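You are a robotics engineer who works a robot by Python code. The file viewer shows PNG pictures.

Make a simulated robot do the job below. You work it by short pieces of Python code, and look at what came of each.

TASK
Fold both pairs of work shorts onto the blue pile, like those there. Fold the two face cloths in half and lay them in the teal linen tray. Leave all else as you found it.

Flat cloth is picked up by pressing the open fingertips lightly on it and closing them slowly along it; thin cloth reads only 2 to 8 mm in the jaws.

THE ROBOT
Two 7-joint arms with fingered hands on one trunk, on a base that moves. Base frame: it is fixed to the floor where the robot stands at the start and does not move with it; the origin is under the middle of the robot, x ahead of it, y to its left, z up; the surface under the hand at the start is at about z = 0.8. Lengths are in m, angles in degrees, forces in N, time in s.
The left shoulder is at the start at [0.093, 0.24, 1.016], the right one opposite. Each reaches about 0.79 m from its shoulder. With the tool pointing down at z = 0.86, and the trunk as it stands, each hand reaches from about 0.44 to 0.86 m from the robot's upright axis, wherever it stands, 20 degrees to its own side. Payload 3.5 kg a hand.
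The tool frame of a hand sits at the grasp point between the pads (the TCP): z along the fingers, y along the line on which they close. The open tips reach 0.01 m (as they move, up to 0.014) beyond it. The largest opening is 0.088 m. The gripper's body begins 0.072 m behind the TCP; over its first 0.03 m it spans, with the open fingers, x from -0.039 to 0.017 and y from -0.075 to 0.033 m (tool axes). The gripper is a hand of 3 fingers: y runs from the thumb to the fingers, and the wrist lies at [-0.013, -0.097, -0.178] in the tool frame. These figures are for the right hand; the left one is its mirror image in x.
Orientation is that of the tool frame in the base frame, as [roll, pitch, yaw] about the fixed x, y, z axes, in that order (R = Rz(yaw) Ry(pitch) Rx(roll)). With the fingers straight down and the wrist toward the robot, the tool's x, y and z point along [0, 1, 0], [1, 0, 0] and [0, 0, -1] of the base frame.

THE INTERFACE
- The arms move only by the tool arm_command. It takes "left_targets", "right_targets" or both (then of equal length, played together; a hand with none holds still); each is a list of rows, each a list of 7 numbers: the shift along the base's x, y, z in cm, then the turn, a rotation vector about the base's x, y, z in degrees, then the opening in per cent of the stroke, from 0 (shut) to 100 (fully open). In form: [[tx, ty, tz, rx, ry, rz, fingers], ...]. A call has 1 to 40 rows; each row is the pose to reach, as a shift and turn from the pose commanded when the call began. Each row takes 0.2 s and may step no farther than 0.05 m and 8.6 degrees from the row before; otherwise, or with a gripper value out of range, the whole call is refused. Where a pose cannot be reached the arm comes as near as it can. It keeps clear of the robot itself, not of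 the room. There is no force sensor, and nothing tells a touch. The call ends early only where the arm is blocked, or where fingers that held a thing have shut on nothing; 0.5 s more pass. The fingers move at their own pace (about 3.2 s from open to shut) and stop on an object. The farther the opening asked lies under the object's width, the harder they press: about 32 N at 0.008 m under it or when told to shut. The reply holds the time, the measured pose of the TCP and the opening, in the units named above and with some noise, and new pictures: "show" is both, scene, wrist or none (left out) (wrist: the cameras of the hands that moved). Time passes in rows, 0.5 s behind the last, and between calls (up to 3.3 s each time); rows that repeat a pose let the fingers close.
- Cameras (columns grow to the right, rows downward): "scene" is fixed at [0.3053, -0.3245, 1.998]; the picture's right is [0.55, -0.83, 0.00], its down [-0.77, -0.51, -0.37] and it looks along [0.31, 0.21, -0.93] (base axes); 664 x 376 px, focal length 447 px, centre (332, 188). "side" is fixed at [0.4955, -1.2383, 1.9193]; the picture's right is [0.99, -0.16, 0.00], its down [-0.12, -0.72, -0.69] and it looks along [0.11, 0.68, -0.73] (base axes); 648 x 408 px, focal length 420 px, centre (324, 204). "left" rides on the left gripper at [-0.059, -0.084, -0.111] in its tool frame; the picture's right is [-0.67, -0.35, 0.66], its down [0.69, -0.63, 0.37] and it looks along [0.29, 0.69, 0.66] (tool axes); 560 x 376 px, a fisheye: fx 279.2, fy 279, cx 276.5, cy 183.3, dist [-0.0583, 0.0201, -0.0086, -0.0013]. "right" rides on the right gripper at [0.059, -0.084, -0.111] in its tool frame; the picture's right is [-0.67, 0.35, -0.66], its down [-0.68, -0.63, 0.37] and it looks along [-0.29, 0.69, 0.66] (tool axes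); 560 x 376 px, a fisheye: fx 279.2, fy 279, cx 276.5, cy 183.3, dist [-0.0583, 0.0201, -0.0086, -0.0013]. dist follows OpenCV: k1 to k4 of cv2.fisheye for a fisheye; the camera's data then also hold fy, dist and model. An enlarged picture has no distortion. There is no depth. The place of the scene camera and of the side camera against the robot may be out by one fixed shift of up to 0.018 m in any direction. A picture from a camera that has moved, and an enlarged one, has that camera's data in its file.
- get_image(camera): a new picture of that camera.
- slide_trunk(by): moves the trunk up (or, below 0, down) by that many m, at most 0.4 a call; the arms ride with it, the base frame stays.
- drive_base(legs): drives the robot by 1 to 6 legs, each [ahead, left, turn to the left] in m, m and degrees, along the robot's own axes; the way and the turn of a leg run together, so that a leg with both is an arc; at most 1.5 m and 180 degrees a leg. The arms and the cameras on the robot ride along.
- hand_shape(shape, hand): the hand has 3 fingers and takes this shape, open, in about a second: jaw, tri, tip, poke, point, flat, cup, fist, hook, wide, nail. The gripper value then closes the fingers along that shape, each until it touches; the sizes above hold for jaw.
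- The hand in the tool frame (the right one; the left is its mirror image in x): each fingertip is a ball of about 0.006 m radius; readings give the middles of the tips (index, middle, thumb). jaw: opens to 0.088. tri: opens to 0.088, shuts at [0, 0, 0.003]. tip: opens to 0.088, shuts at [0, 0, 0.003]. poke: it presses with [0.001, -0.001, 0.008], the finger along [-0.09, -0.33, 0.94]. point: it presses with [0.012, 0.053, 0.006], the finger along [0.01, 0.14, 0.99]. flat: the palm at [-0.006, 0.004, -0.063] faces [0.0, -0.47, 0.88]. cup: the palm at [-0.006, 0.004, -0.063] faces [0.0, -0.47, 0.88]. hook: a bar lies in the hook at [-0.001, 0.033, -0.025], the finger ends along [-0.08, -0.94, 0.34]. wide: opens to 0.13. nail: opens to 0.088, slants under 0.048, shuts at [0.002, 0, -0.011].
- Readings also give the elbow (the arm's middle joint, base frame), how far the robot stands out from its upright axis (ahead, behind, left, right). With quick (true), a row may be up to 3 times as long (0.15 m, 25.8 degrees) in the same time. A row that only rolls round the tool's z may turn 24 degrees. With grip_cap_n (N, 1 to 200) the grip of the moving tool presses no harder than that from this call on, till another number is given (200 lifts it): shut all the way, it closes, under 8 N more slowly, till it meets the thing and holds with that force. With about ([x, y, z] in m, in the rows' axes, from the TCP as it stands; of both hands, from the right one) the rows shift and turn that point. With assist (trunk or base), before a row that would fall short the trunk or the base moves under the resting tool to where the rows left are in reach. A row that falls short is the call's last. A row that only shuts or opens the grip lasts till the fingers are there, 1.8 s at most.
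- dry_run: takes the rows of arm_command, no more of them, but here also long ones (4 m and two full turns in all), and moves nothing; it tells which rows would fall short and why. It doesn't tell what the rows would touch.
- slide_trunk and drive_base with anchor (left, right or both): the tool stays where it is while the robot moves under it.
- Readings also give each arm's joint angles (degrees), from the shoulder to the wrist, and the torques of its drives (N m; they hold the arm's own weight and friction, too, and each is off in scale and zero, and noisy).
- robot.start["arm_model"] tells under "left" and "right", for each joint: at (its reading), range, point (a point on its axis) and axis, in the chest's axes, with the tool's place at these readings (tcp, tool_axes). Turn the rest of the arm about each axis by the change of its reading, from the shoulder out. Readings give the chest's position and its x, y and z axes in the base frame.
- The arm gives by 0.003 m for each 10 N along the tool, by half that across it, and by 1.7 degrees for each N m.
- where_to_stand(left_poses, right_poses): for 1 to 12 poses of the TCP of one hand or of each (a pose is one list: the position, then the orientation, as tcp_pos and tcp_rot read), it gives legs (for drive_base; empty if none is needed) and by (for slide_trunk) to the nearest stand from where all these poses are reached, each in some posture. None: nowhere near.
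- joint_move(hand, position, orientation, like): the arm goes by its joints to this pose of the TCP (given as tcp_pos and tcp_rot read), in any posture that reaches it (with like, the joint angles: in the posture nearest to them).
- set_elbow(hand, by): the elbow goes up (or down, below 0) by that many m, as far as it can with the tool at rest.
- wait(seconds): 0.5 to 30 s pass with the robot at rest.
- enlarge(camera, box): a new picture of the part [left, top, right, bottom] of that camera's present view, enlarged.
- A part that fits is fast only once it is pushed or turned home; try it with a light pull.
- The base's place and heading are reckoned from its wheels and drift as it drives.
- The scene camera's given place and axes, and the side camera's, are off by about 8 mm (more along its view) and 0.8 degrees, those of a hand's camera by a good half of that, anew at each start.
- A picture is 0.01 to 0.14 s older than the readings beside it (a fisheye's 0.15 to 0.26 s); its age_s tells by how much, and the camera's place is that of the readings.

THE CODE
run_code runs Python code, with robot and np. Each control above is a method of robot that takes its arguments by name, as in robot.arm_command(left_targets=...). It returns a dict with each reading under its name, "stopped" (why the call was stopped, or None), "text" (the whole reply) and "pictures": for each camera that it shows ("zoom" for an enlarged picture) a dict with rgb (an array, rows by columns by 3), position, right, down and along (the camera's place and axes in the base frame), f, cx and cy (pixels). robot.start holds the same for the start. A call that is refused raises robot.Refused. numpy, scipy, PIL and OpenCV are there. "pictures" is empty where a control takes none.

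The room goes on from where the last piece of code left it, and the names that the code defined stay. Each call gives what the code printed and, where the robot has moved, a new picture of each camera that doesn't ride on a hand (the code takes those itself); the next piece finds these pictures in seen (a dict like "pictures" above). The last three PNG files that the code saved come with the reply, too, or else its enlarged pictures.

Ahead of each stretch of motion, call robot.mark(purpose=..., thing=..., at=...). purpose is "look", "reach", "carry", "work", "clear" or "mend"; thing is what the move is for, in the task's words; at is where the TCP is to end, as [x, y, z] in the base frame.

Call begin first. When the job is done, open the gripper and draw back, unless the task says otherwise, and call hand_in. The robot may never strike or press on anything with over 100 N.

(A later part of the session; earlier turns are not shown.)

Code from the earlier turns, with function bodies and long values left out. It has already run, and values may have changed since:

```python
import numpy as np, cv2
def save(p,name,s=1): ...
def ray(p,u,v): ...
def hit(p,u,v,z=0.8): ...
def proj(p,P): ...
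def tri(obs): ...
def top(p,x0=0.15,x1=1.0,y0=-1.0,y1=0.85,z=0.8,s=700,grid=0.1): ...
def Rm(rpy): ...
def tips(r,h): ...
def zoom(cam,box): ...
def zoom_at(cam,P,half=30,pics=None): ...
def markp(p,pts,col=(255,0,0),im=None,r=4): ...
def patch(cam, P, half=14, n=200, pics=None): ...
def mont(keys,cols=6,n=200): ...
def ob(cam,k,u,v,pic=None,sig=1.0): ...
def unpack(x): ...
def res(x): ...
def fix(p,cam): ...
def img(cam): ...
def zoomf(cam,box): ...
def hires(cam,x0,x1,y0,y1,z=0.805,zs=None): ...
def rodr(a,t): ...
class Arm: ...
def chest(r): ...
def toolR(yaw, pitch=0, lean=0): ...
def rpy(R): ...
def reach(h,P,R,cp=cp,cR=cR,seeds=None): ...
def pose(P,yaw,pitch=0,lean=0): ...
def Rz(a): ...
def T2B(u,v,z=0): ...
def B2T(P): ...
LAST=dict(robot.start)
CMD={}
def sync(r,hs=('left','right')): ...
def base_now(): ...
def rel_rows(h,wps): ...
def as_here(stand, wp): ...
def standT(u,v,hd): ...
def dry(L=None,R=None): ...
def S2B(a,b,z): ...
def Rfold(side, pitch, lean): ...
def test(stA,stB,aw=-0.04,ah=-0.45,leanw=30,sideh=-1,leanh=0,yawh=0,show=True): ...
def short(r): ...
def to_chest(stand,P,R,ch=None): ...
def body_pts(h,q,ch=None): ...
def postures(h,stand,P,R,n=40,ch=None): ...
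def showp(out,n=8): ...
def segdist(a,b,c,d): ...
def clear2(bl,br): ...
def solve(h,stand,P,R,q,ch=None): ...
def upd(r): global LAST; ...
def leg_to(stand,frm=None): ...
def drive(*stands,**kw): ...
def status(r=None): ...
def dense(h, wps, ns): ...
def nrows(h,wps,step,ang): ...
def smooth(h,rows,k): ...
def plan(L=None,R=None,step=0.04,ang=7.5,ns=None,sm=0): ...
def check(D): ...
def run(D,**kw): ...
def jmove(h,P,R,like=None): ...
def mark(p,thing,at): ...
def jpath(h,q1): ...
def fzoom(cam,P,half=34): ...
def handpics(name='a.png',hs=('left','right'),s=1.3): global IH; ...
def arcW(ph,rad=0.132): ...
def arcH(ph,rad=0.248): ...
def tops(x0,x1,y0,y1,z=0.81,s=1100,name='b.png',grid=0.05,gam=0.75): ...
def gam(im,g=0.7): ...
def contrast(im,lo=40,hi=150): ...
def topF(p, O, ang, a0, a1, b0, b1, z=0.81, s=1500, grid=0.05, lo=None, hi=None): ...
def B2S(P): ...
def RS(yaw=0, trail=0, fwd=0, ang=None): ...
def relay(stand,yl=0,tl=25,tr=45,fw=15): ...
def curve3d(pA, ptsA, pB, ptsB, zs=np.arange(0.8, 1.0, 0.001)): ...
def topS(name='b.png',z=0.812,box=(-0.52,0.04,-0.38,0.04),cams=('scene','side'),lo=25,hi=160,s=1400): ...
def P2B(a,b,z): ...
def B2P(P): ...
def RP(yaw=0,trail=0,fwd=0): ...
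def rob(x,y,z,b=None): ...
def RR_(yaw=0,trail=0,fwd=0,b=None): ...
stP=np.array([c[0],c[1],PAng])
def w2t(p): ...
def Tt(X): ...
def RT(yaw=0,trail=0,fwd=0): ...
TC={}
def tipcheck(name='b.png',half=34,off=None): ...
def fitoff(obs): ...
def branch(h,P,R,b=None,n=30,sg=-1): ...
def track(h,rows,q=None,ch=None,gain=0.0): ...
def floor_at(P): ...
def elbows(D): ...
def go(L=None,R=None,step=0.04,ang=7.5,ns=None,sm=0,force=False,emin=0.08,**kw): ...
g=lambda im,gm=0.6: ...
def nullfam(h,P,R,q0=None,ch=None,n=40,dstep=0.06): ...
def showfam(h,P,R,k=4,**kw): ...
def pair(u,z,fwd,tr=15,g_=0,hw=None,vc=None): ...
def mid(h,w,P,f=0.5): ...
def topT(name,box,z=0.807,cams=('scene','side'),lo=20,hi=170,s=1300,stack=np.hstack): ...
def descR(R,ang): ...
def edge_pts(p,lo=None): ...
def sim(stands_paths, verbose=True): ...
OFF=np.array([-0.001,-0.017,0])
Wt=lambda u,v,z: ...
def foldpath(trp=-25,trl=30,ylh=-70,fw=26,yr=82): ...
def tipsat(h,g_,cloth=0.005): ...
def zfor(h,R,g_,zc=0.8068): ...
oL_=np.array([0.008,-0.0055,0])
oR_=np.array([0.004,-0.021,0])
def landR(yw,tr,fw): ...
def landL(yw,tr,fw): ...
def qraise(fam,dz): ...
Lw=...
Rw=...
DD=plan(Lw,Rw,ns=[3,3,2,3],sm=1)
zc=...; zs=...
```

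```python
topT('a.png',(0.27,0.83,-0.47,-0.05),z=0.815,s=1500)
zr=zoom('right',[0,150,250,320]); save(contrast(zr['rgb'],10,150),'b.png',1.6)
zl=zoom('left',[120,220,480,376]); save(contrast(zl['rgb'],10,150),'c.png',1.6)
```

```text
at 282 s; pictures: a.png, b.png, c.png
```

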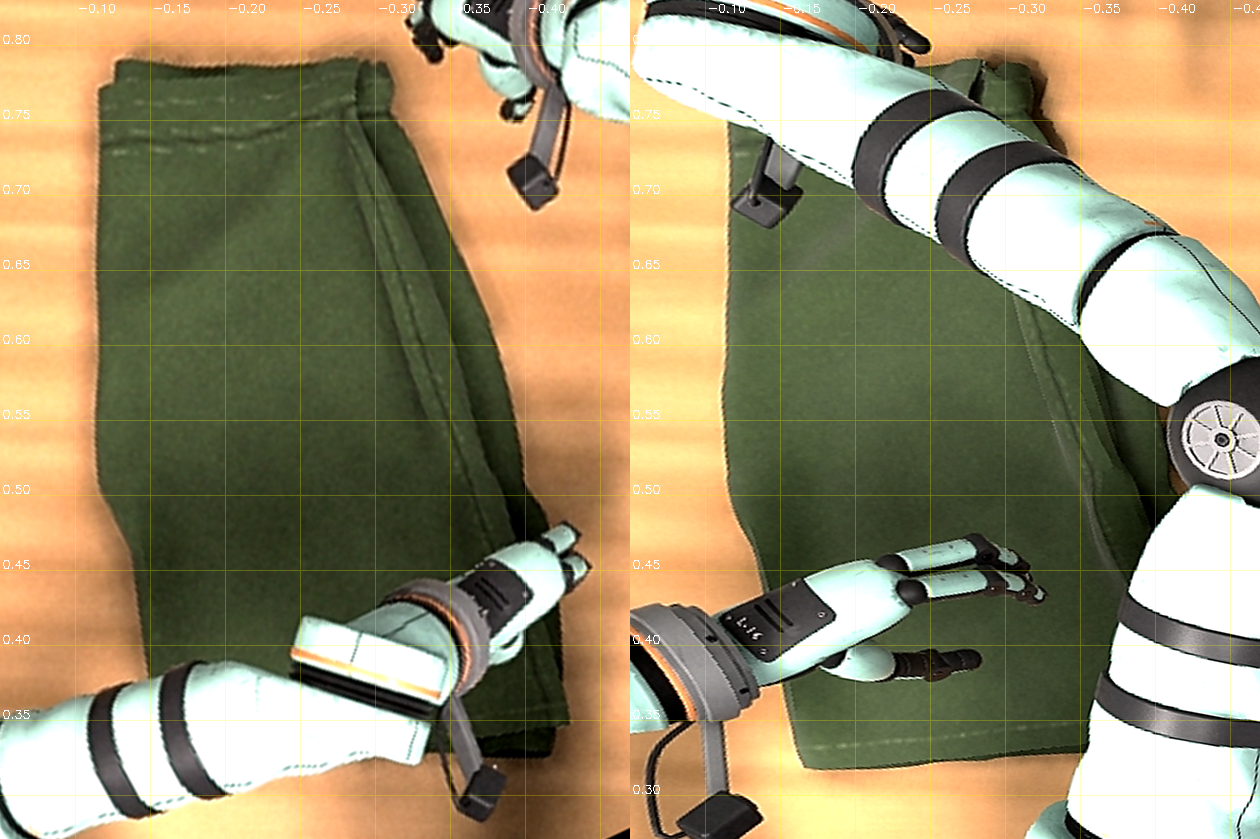

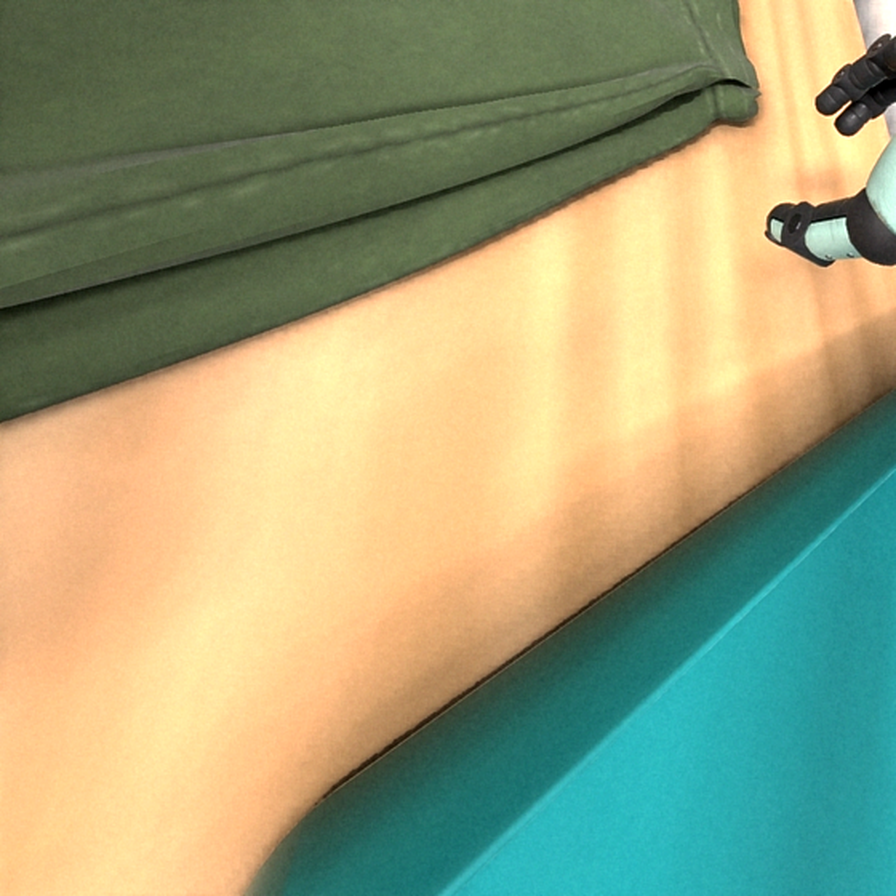

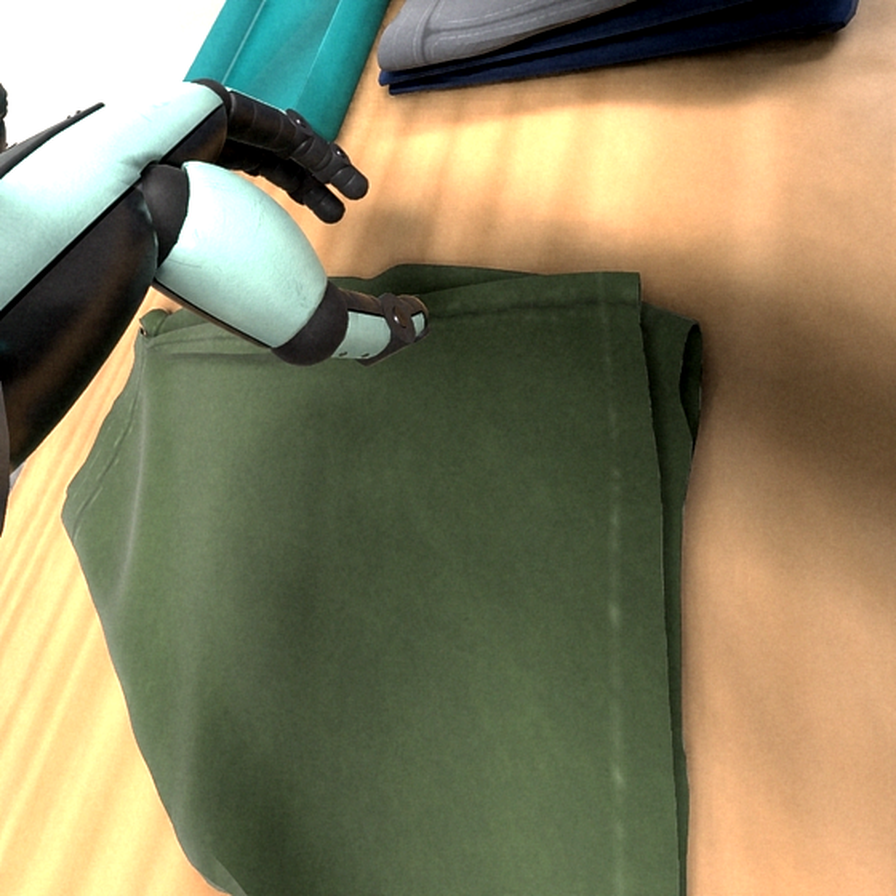

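```python
WR=lambda u,v,z: T2B(u,v,z)+oR_
WL=lambda u,v,z: T2B(u,v,z)+oL_
Rw=[(WR(0.60,-0.31,0.88),RT(22,0,0),80),(WR(0.568,-0.288,0.835),RT(17,0,0),85),(WR(0.568,-0.292,0.819),RT(17,0,0),85),(WR(0.604,-0.405,0.818),RT(17,0,0),85),(WR(0.575,-0.405,0.88),RT(8,0,0),70)]
Lw=[(WL(0.44,-0.14,0.94),RT(-15,0,0),60),(WL(0.47,-0.08,0.925),RT(-4,0,0),64),(WL(0.48,-0.075,0.92),RT(0,0,0),64),(WL(0.52,-0.12,0.90),RT(0,0,0),64),(WL(0.53,-0.145,0.885),RT(0,0,0),64)]
DD=plan(Lw,Rw,ns=[6,3,2,9,3],sm=1); print(check(DD),elbows(DD))
TL=track('left',DD['left']); TR=track('right',DD['right'])
print([B2T(x[1]).round(3).tolist() for x in TR[::3]]); print([B2T(x[1]).round(3).tolist() for x in TL[::3]])
print([round(float(clear2(body_pts('left',a[0],chest(LAST)),body_pts('right',b[0],chest(LAST)))),2) for a,b in zip(TL,TR)])
print([d[0][2].round(4) for d in DD['right']])
```

```text
OK {'left': (np.float64(0.214), np.float64(0.263), [99.0, 30.0, -61.0, 82.0, 84.0, -86.0, 68.0]), 'right': (np.float64(0.137), np.float64(0.196), [86.0, 95.0, -65.0, 128.0, 89.0, -91.0, 110.0])}
[[0.463, -0.681, 1.06], [0.464, -0.68, 1.062], [0.475, -0.655, 1.053], [0.482, -0.638, 1.034], [0.473, -0.663, 1.036], [0.457, -0.696, 1.046], [0.438, -0.725, 1.058], [0.427, -0.734, 1.079]]
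[[0.237, -0.021, 1.027], [0.19, 0.053, 1.034], [0.156, 0.087, 1.035], [0.155, 0.088, 1.03], [0.167, 0.077, 1.028], [0.18, 0.064, 1.025], [0.193, 0.049, 1.022], [0.206, 0.032, 1.017]]
[0.28, 0.26, 0.24, 0.23, 0.23, 0.24, 0.24, 0.24, 0.25, 0.25, 0.26, 0.26, 0.27, 0.28, 0.28, 0.29, 0.3, 0.3, 0.31, 0.31, 0.3, 0.29, 0.28]
[np.float64(0.9217), np.float64(0.9133), np.float64(0.905), np.float64(0.8967), np.float64(0.8883), np.float64(0.8783), np.float64(0.865), np.float64(0.85), np.float64(0.8367), np.float64(0.827), np.float64(0.821), np.float64(0.8189), np.float64(0.8188), np.float64(0.8187), np.float64(0.8186), np.float64(0.8184), np.float64(0.8183), np.float64(0.8182), np.float64(0.8181), np.float64(0.8232), np.float64(0.8387), np.float64(0.8593), np.float64(0.88)]
at 282 s; pictures: scene, side
```

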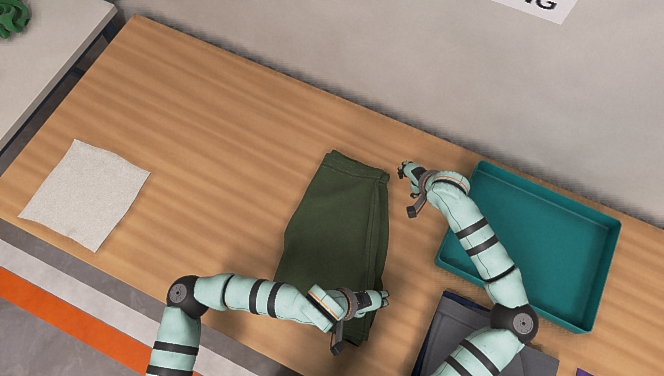

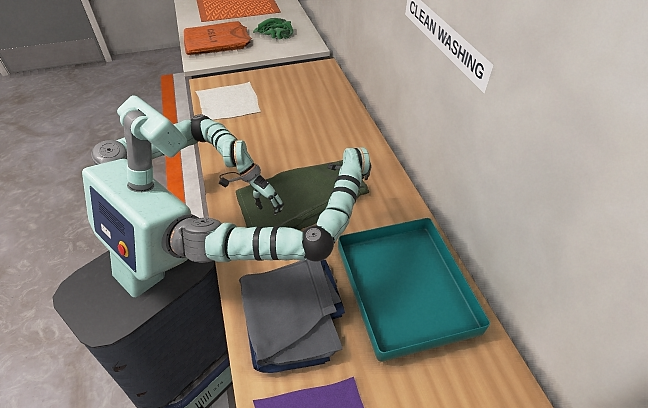

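```python
Lw=[(WL(0.455,-0.18,0.935),RT(-18,0,0),60),(WL(0.48,-0.125,0.925),RT(-6,0,0),64),(WL(0.49,-0.12,0.92),RT(-2,0,0),64),(WL(0.52,-0.135,0.90),RT(0,0,0),64),(WL(0.53,-0.145,0.885),RT(0,0,0),64)]
DD=plan(Lw,Rw,ns=[6,3,2,9,3],sm=1); print(check(DD),elbows(DD))
TL=track('left',DD['left']); TR=track('right',DD['right'])
cl=min(clear2(body_pts('left',a[0],chest(LAST)),body_pts('right',b[0],chest(LAST))) for a,b in zip(TL,TR)); print(cl)
assert check(DD)=='OK' and cl>0.16
mark('mend','green work shorts: smooth the side edge',Rw[3][0]); r=run(DD); status()
handpics('a.png'); tipcheck('c.png')
topT('b.png',(0.27,0.83,-0.47,-0.05),z=0.815,s=1500)
```

```text
OK {'left': (np.float64(0.216), np.float64(0.263), [99.0, 30.0, -61.0, 82.0, 84.0, -86.0, 68.0]), 'right': (np.float64(0.137), np.float64(0.196), [86.0, 95.0, -65.0, 128.0, 89.0, -91.0, 110.0])}
0.19586591915364937
left [0.5542, -0.077, 0.8845] err [ 1.2 -1.7 -0.5] w 0.0547 q [100.6, 30.1, -61.7, 82.3, 84.9, -86.6, 69.3] elb [0.204, 0.055, 1.019]
right [0.6291, -0.3446, 0.8796] err [-0.7 -2.6 -0.4] w 0.0627 q [84.7, 96.8, -63.2, 129.6, 89.4, -90.4, 109.7] elb [0.516, -0.672, 1.09]
chest [0.0754, -0.3675, 1.0264] t 286.7
at 287 s; pictures: scene, side, a.png, c.png, b.png
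```

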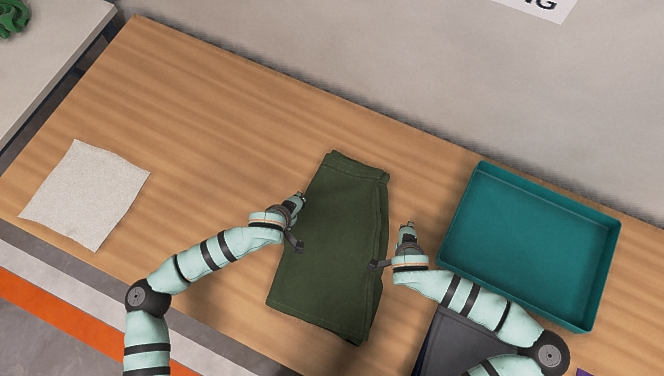

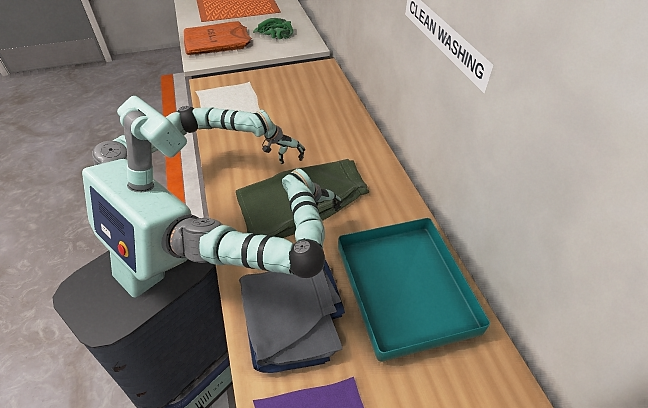

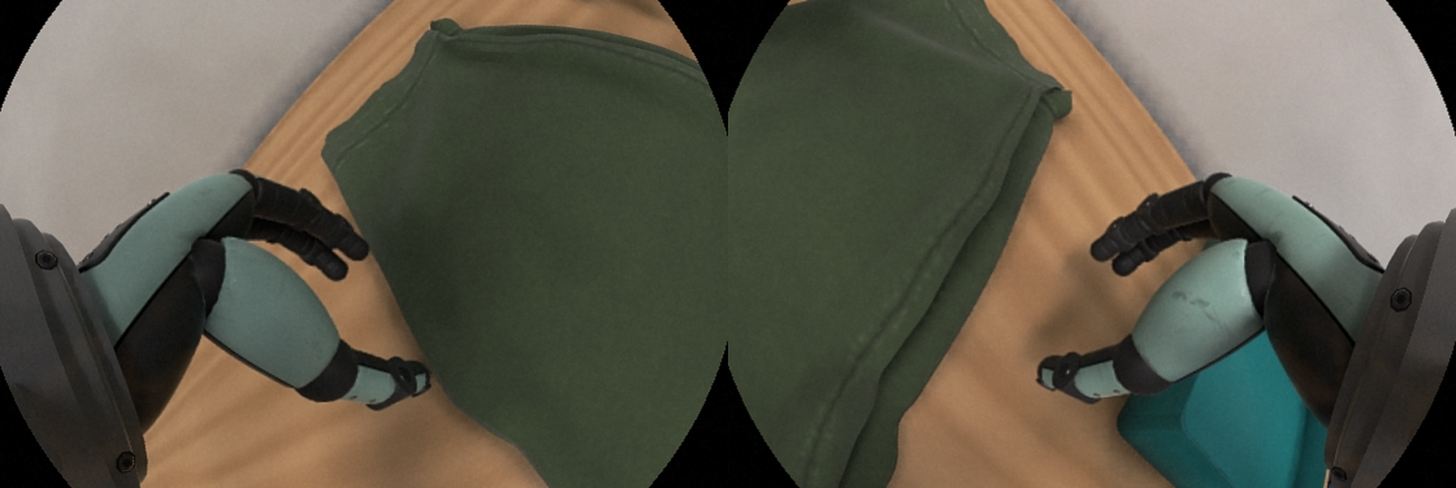

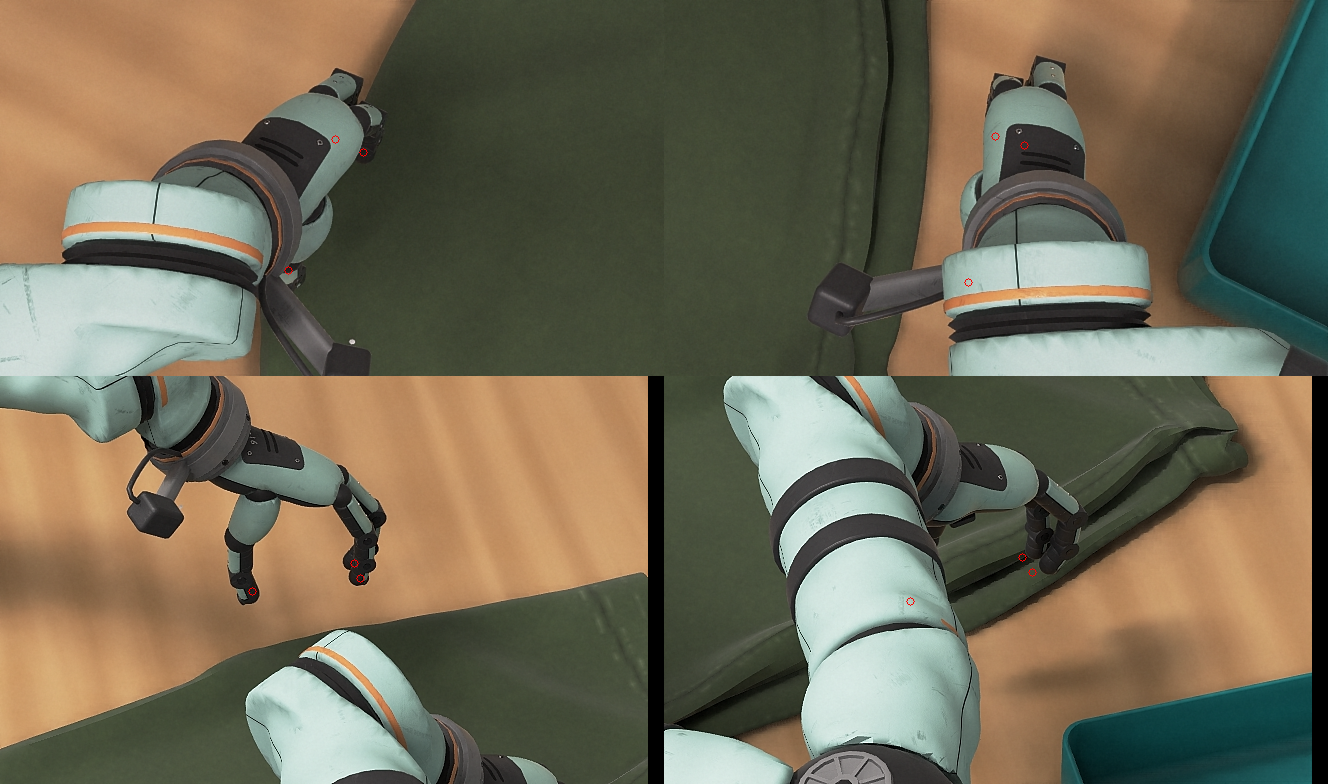

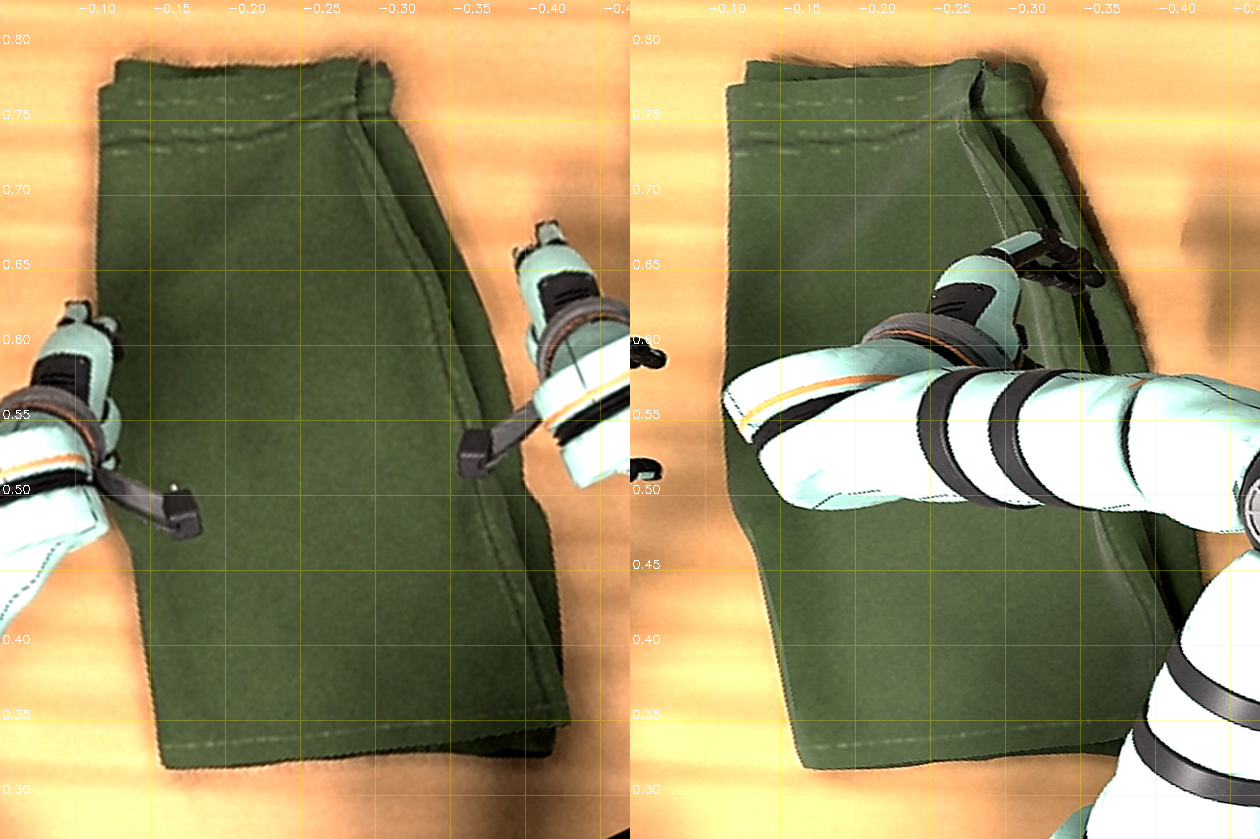

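```python
oL_=fitoff([('side','left',2,245,593),('scene','left',0,367,152),('side','left',0,358,576)])
oR_=fitoff([('side','right',1,1049,563),('side','right',0,1036,548)])
print(TC['side','right'][1].round(3), proj(TC['side','right'][0],TC['side','right'][1]-OFF)+[664,376])
UC=0.534
RLc=RT(0,0,0); RRc=RT(3,0,0)
Lw=[(WL(UC,-0.150,0.83),RLc,66),(WL(UC,-0.150,0.8105),RLc,66),(WL(UC,-0.150,0.8105),RLc,0),(WL(UC,-0.150,0.8105),RLc,0),(WL(UC,-0.150,0.93),RLc,0),(WL(UC,-0.150,1.09),RT(0,0,15),0)]
Rw=[(WR(UC+0.003,-0.355,0.835),RRc,66),(WR(UC+0.003,-0.353,0.8105),RRc,66),(WR(UC+0.003,-0.353,0.8105),RRc,0),(WR(UC+0.003,-0.353,0.8105),RRc,0),(WR(UC+0.003,-0.353,0.93),RRc,0),(WR(UC+0.003,-0.353,1.09),RT(0,0,15),0)]
DD=plan(Lw,Rw,ns=[3,2,13,1,5,5]); print(check(DD),elbows(DD))
TL=track('left',DD['left']); TR=track('right',DD['right'])
print([round(float(clear2(body_pts('left',a[0],chest(LAST)),body_pts('right',b[0],chest(LAST)))),2) for a,b in zip(TL,TR)][::3])
print(np.degrees(np.array([x[0] for x in TR])[[0,4,22,25,28]]).round(0))
```

```text
[ 0.0001 -0.0158] [ 5. -1. -3.  3.  0.  3.]
[-0.0105 -0.0226] [-2.  0.  2. -0.]
[[ 0.663 -0.33   0.876]
 [ 0.666 -0.343  0.877]
 [ 0.597 -0.354  0.877]] [[1022.3623  557.0608]
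 [1032.2466  572.3519]
 [ 910.1013  601.4976]]
OK {'left': (np.float64(0.174), np.float64(0.188), [116.0, 35.0, -53.0, 84.0, 91.0, -92.0, 72.0]), 'right': (np.float64(0.143), np.float64(0.188), [127.0, 83.0, -68.0, 126.0, 128.0, -140.0, 146.0])}
[0.25, 0.21, 0.21, 0.21, 0.21, 0.21, 0.21, 0.21, 0.21, 0.21]
[[  86.   91.  -65.  131.   89.  -97.  120.]
 [  84.   79.  -72.  133.   84. -108.  139.]
 [  97.   83.  -67.  133.  104. -115.  137.]
 [ 111.   84.  -66.  131.  117. -126.  141.]
 [ 127.   83.  -68.  126.  128. -140.  146.]]
at 287 s; pictures: scene, side
```

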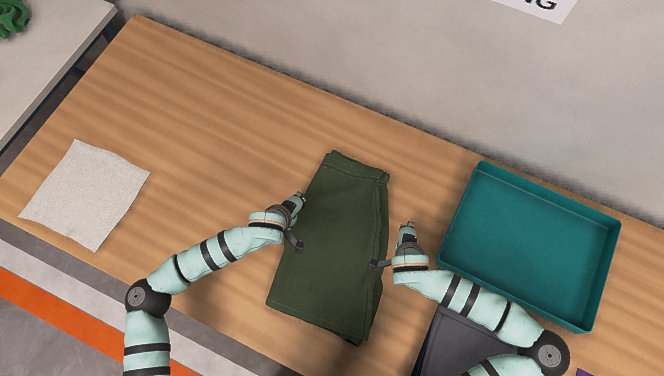

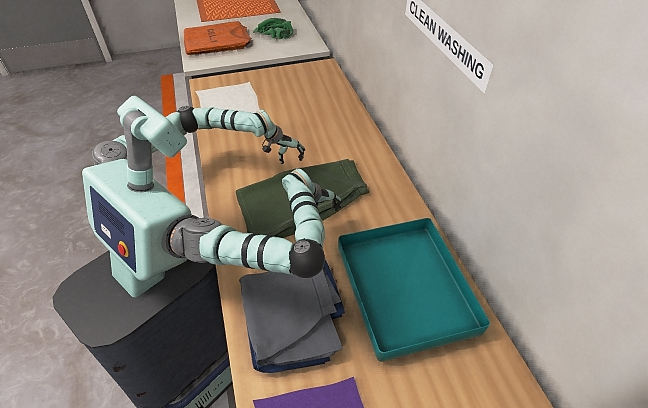

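```python
mark('reach','green work shorts, at the cross fold',Rw[1][0])
r=run({h:DD[h][:19] for h in DD},grip_cap_n=28); status()
zl=zoom('left',[190,150,390,330]); zr=zoom('right',[170,150,370,330])
save(np.hstack([contrast(zl['rgb'],5,140),contrast(zr['rgb'],5,140)]),'a.png',1.3)
topT('b.png',(0.27,0.83,-0.47,-0.05),z=0.815,s=1500)
```

```text
left [0.5503, -0.0909, 0.8138] err [ 0.5 -0.9  3.3] w 0.0102 q [93.6, 27.3, -65.1, 83.5, 74.6, -80.9, 71.1] elb [0.202, 0.05, 0.977]
right [0.5684, -0.2991, 0.8133] err [-2.  -1.7  2.8] w 0.0077 q [85.3, 80.0, -72.7, 134.6, 83.6, -107.3, 139.5] elb [0.554, -0.603, 1.047]
chest [0.0736, -0.3679, 1.0273] t 293.3
at 293 s; pictures: scene, side, a.png, b.png
```

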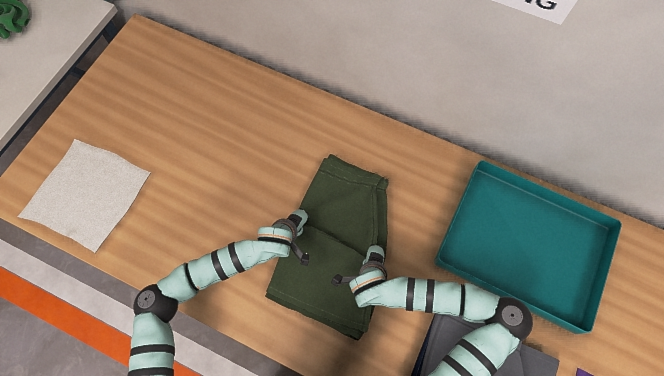

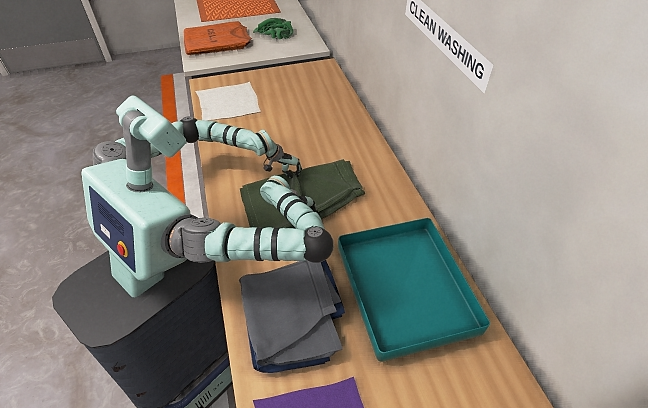

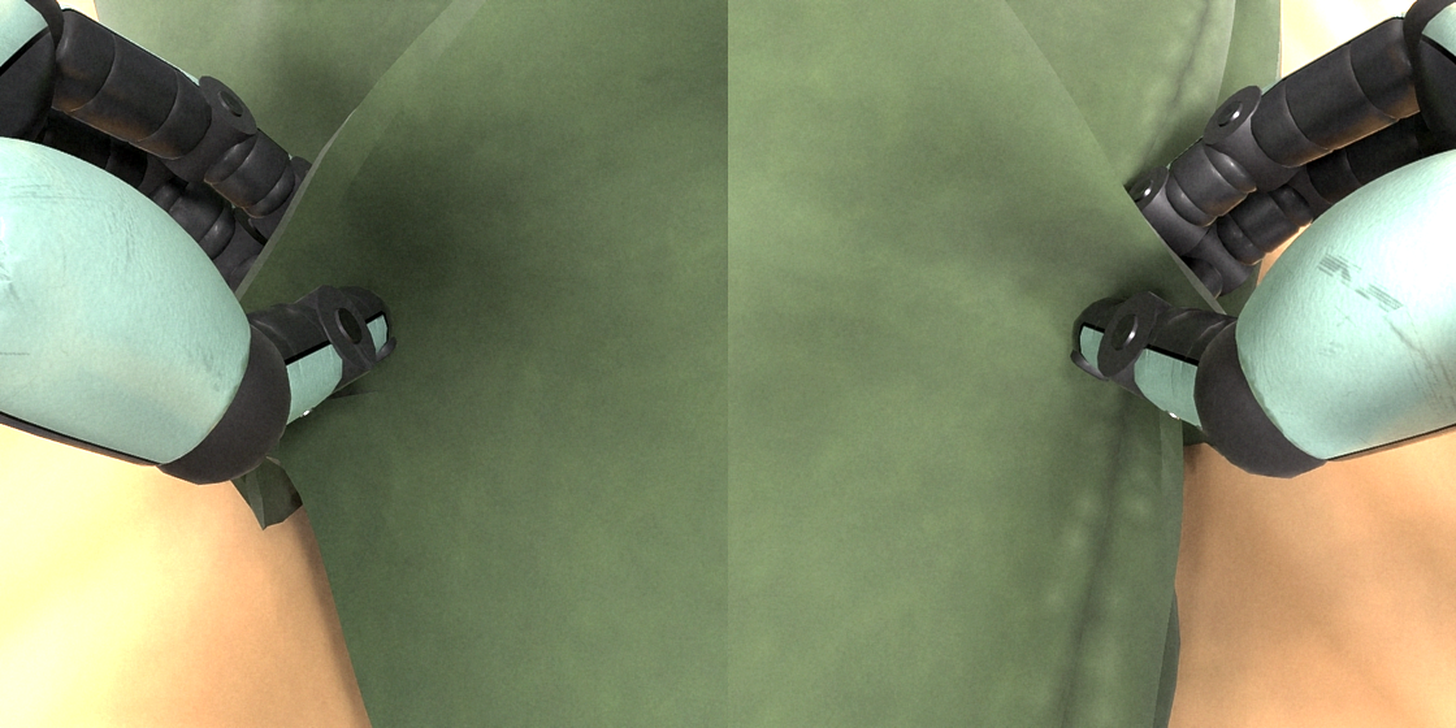

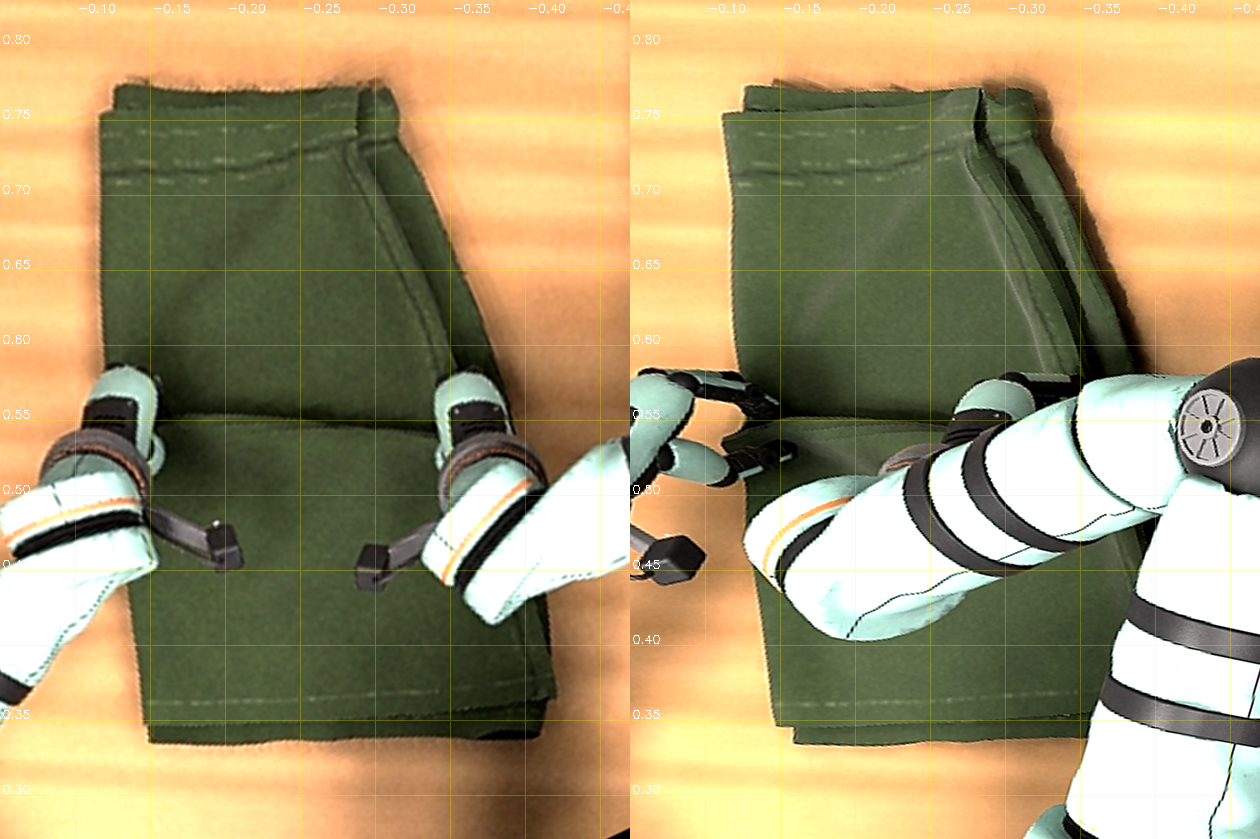

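```python
mark('carry','green work shorts onto the blue pile',P2B(0.01,-0.135,0.9))
r=run({h:DD[h][19:24] for h in DD}); status()
zs=zoomf('side',[220,120,390,250]); save(g(zs['rgb']),'c.png',1.6)
zc=zoomf('scene',[230,130,430,370]); save(g(zc['rgb']),'b.png',1.6); handpics('a.png')
```

```text
left [0.5505, -0.0915, 0.93] err [ 0.7 -1.5  0. ] w 0.0045 q [105.2, 29.9, -59.8, 82.6, 90.3, -92.1, 72.2] elb [0.209, 0.049, 1.045]
right [0.571, -0.2993, 0.9296] err [ 0.6 -1.9 -0.4] w 0.0067 q [101.7, 85.5, -66.6, 132.8, 108.8, -116.0, 135.5] elb [0.541, -0.612, 1.105]
chest [0.0755, -0.3672, 1.027] t 295.7
at 296 s; pictures: scene, side, c.png, b.png, a.png
```

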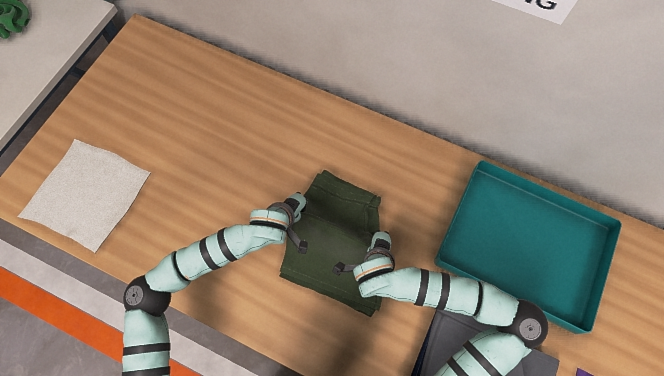

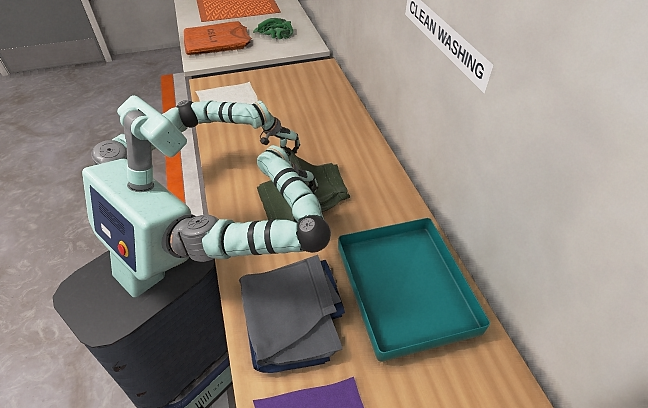

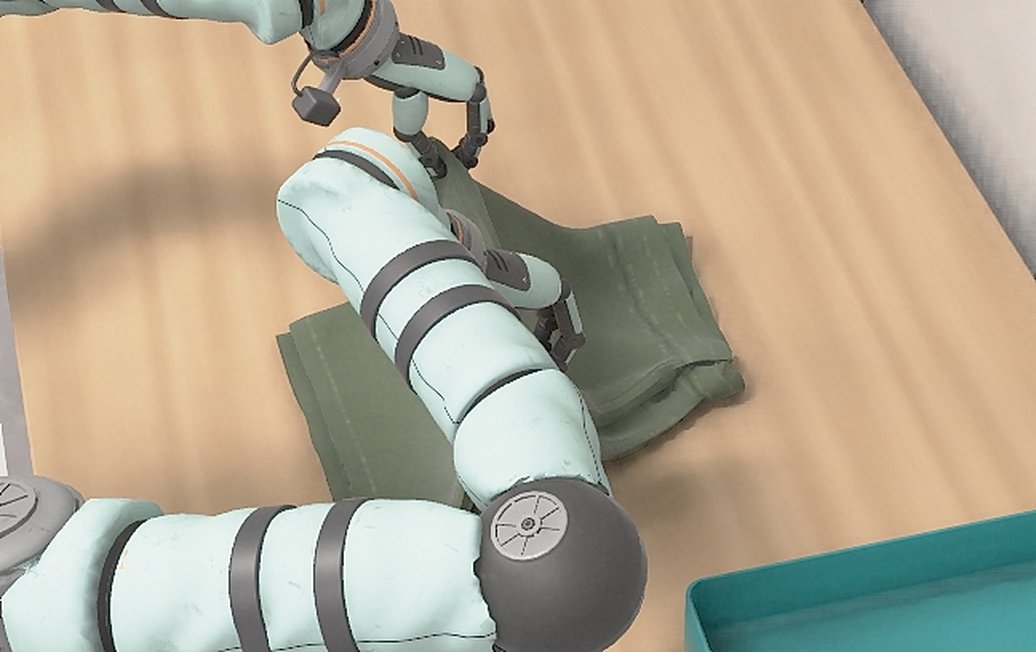

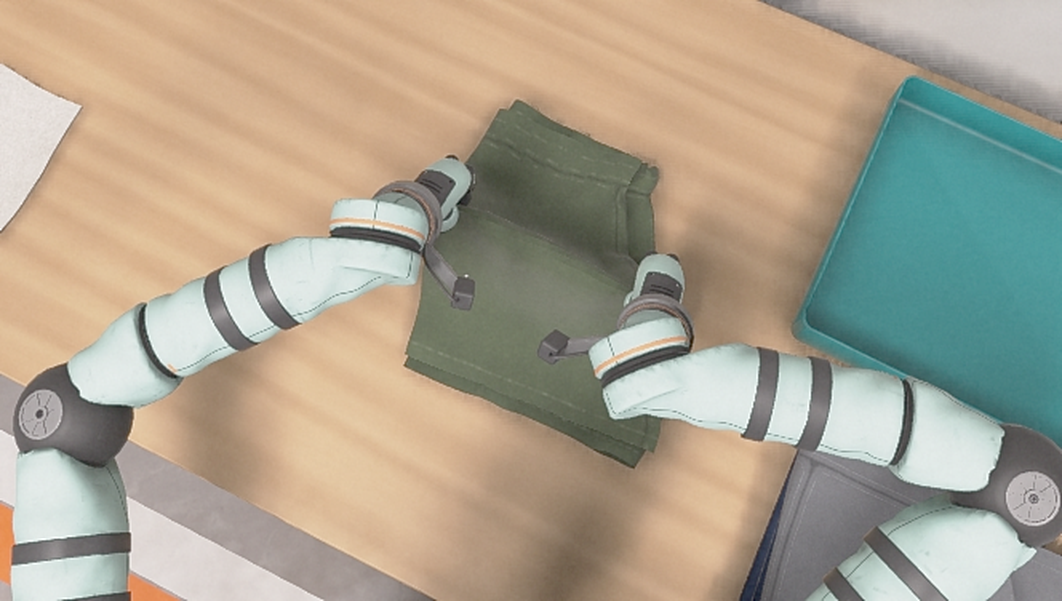

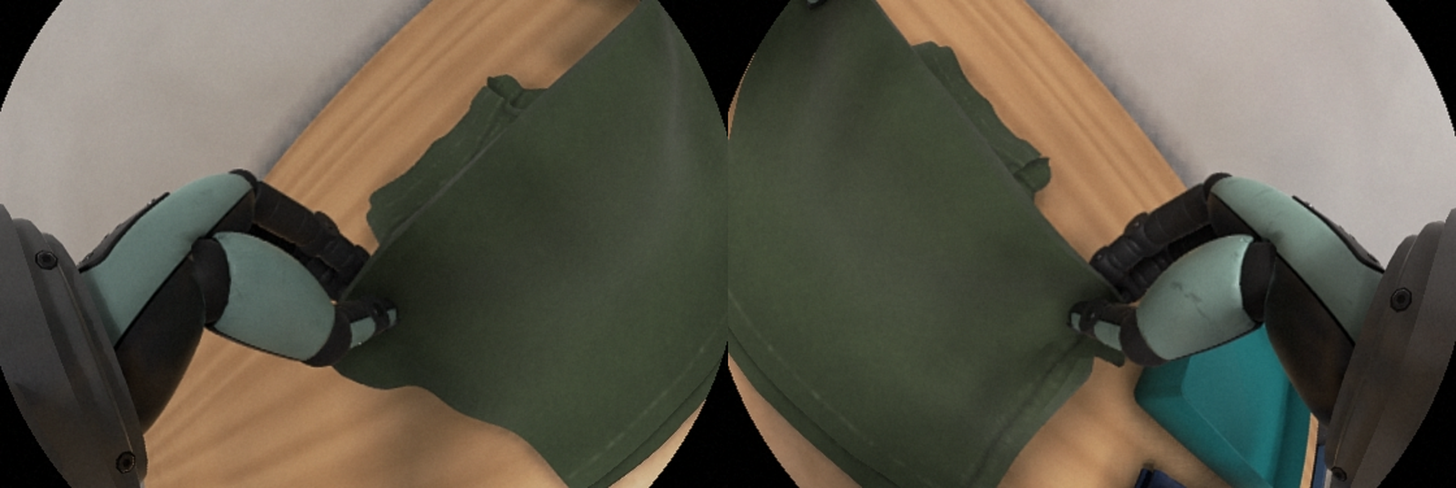

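```python
hw2=np.linalg.norm(CMD['left'][0]-CMD['right'][0])/2; print(hw2, B2T([stP[0],stP[1],0]), stP[2])
c0=(CMD['left'][0]+CMD['right'][0])/2
Lw=[(CMD['left'][0]+[0.005,0,0.13],RT(0,0,10),0),(rob(0.66,-0.04+hw2,1.155),RR_(0,0,26),0)]
Rw=[(CMD['right'][0]+[0.005,0,0.13],RT(3,0,10),0),(rob(0.66,-0.04-hw2,1.155),RR_(0,0,26),0)]
DD=plan(Lw,Rw,ns=[4,7],sm=2); print(check(DD),elbows(DD),[round(float(np.linalg.norm(a[0]-b[0])),3) for a,b in zip(DD['left'],DD['right'])])
assert check(DD)=='OK'
r=run(DD); status()
handpics('a.png')
zs=zoomf('side',[220,40,420,240]); save(g(zs['rgb']),'c.png',1.6)
```

```text
0.10420527120182221 [-0.2393 -0.7019  0.    ] 8.5
OK {'left': (np.float64(0.258), np.float64(0.336), [120.0, 49.0, -57.0, 88.0, 84.0, -106.0, 95.0]), 'right': (np.float64(0.22), np.float64(0.336), [112.0, 58.0, -48.0, 94.0, 85.0, -105.0, 87.0])} [0.208, 0.208, 0.208, 0.207, 0.204, 0.202, 0.2, 0.2, 0.202, 0.204, 0.208]
left [0.5051, 0.0455, 1.1549] err [ 1.3 -0.4 -0.1] w 0.0042 q [121.0, 48.0, -56.8, 88.4, 85.0, -107.8, 96.3] elb [0.141, 0.082, 1.15]
right [0.6318, -0.1199, 1.1544] err [-0.3 -1.6 -0.6] w 0.0032 q [113.4, 59.5, -49.2, 94.9, 86.4, -105.4, 88.1] elb [0.549, -0.476, 1.128]
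chest [0.0754, -0.3663, 1.027] t 299.2
at 300 s; pictures: scene, side, a.png, c.png
```

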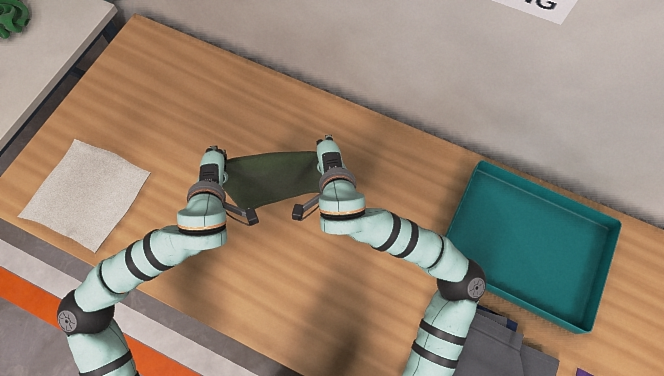

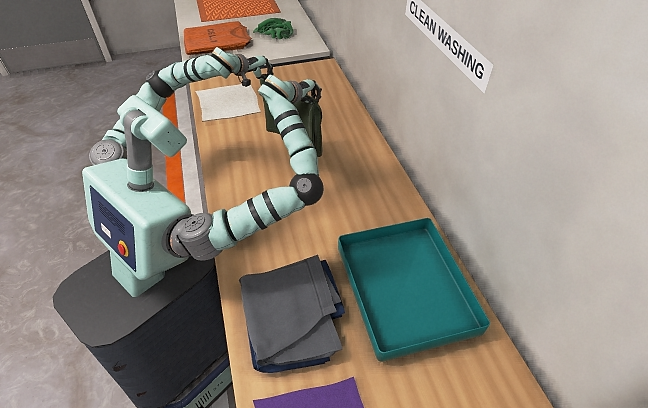

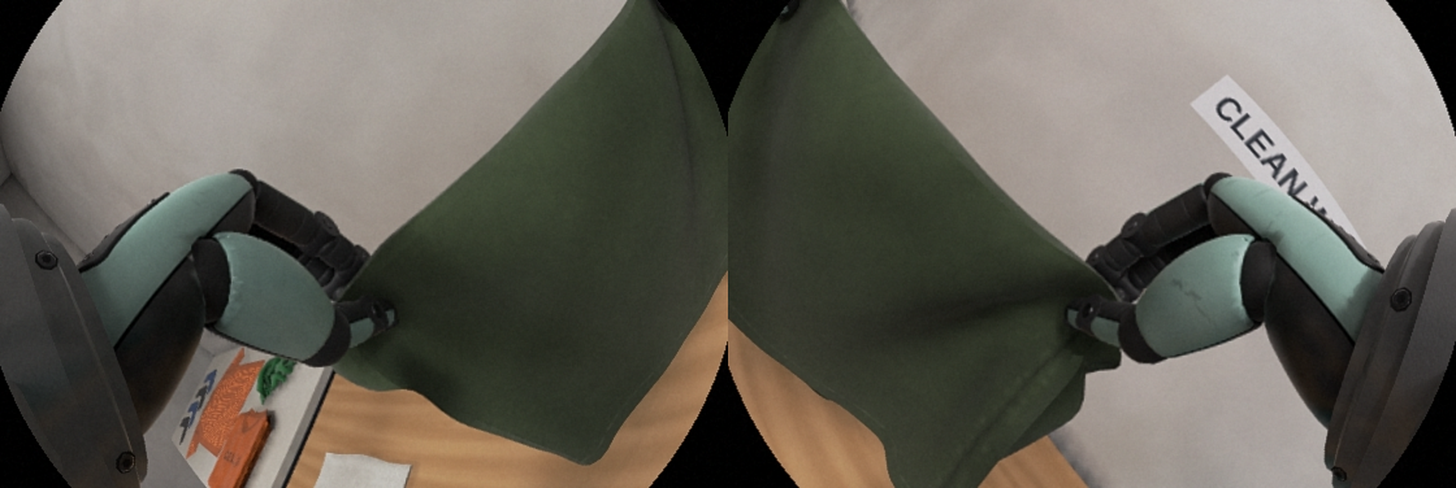

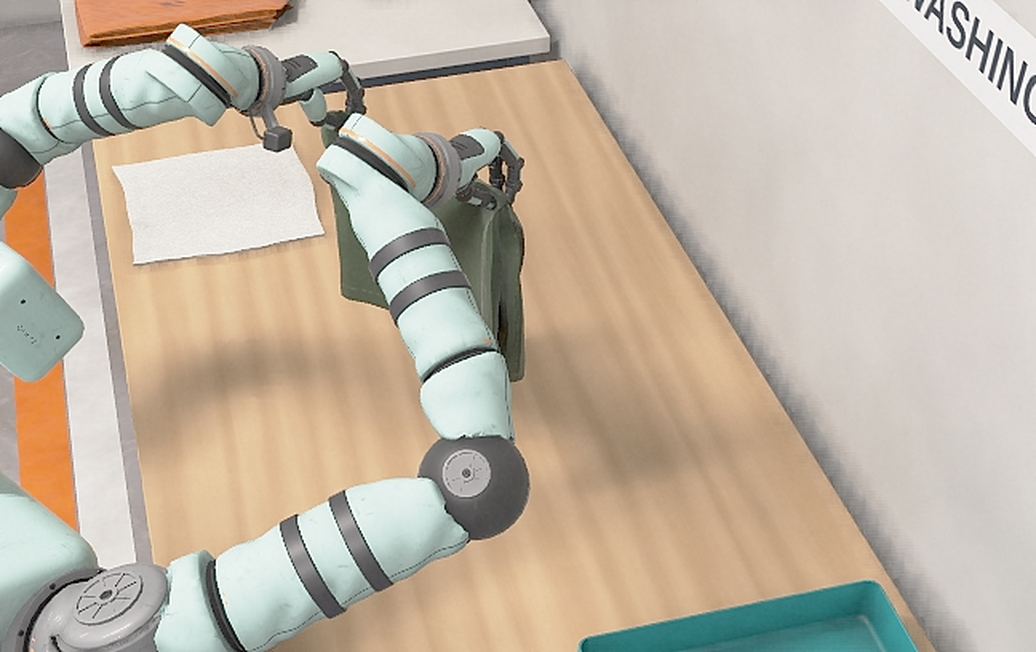

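```python
zs=fzoom('side',CMD['right'][0]-oR_-[0,0,0.1],42); save(contrast(zs['rgb'],10,150),'c.png',1.8)
zr=zoom('right',[100,190,360,376]); save(contrast(zr['rgb'],5,130),'a.png',1.6)
zl=zoom('left',[220,190,500,376]); save(contrast(zl['rgb'],5,130),'b.png',1.6)
```

```text
at 302 s; pictures: c.png, a.png, b.png
```

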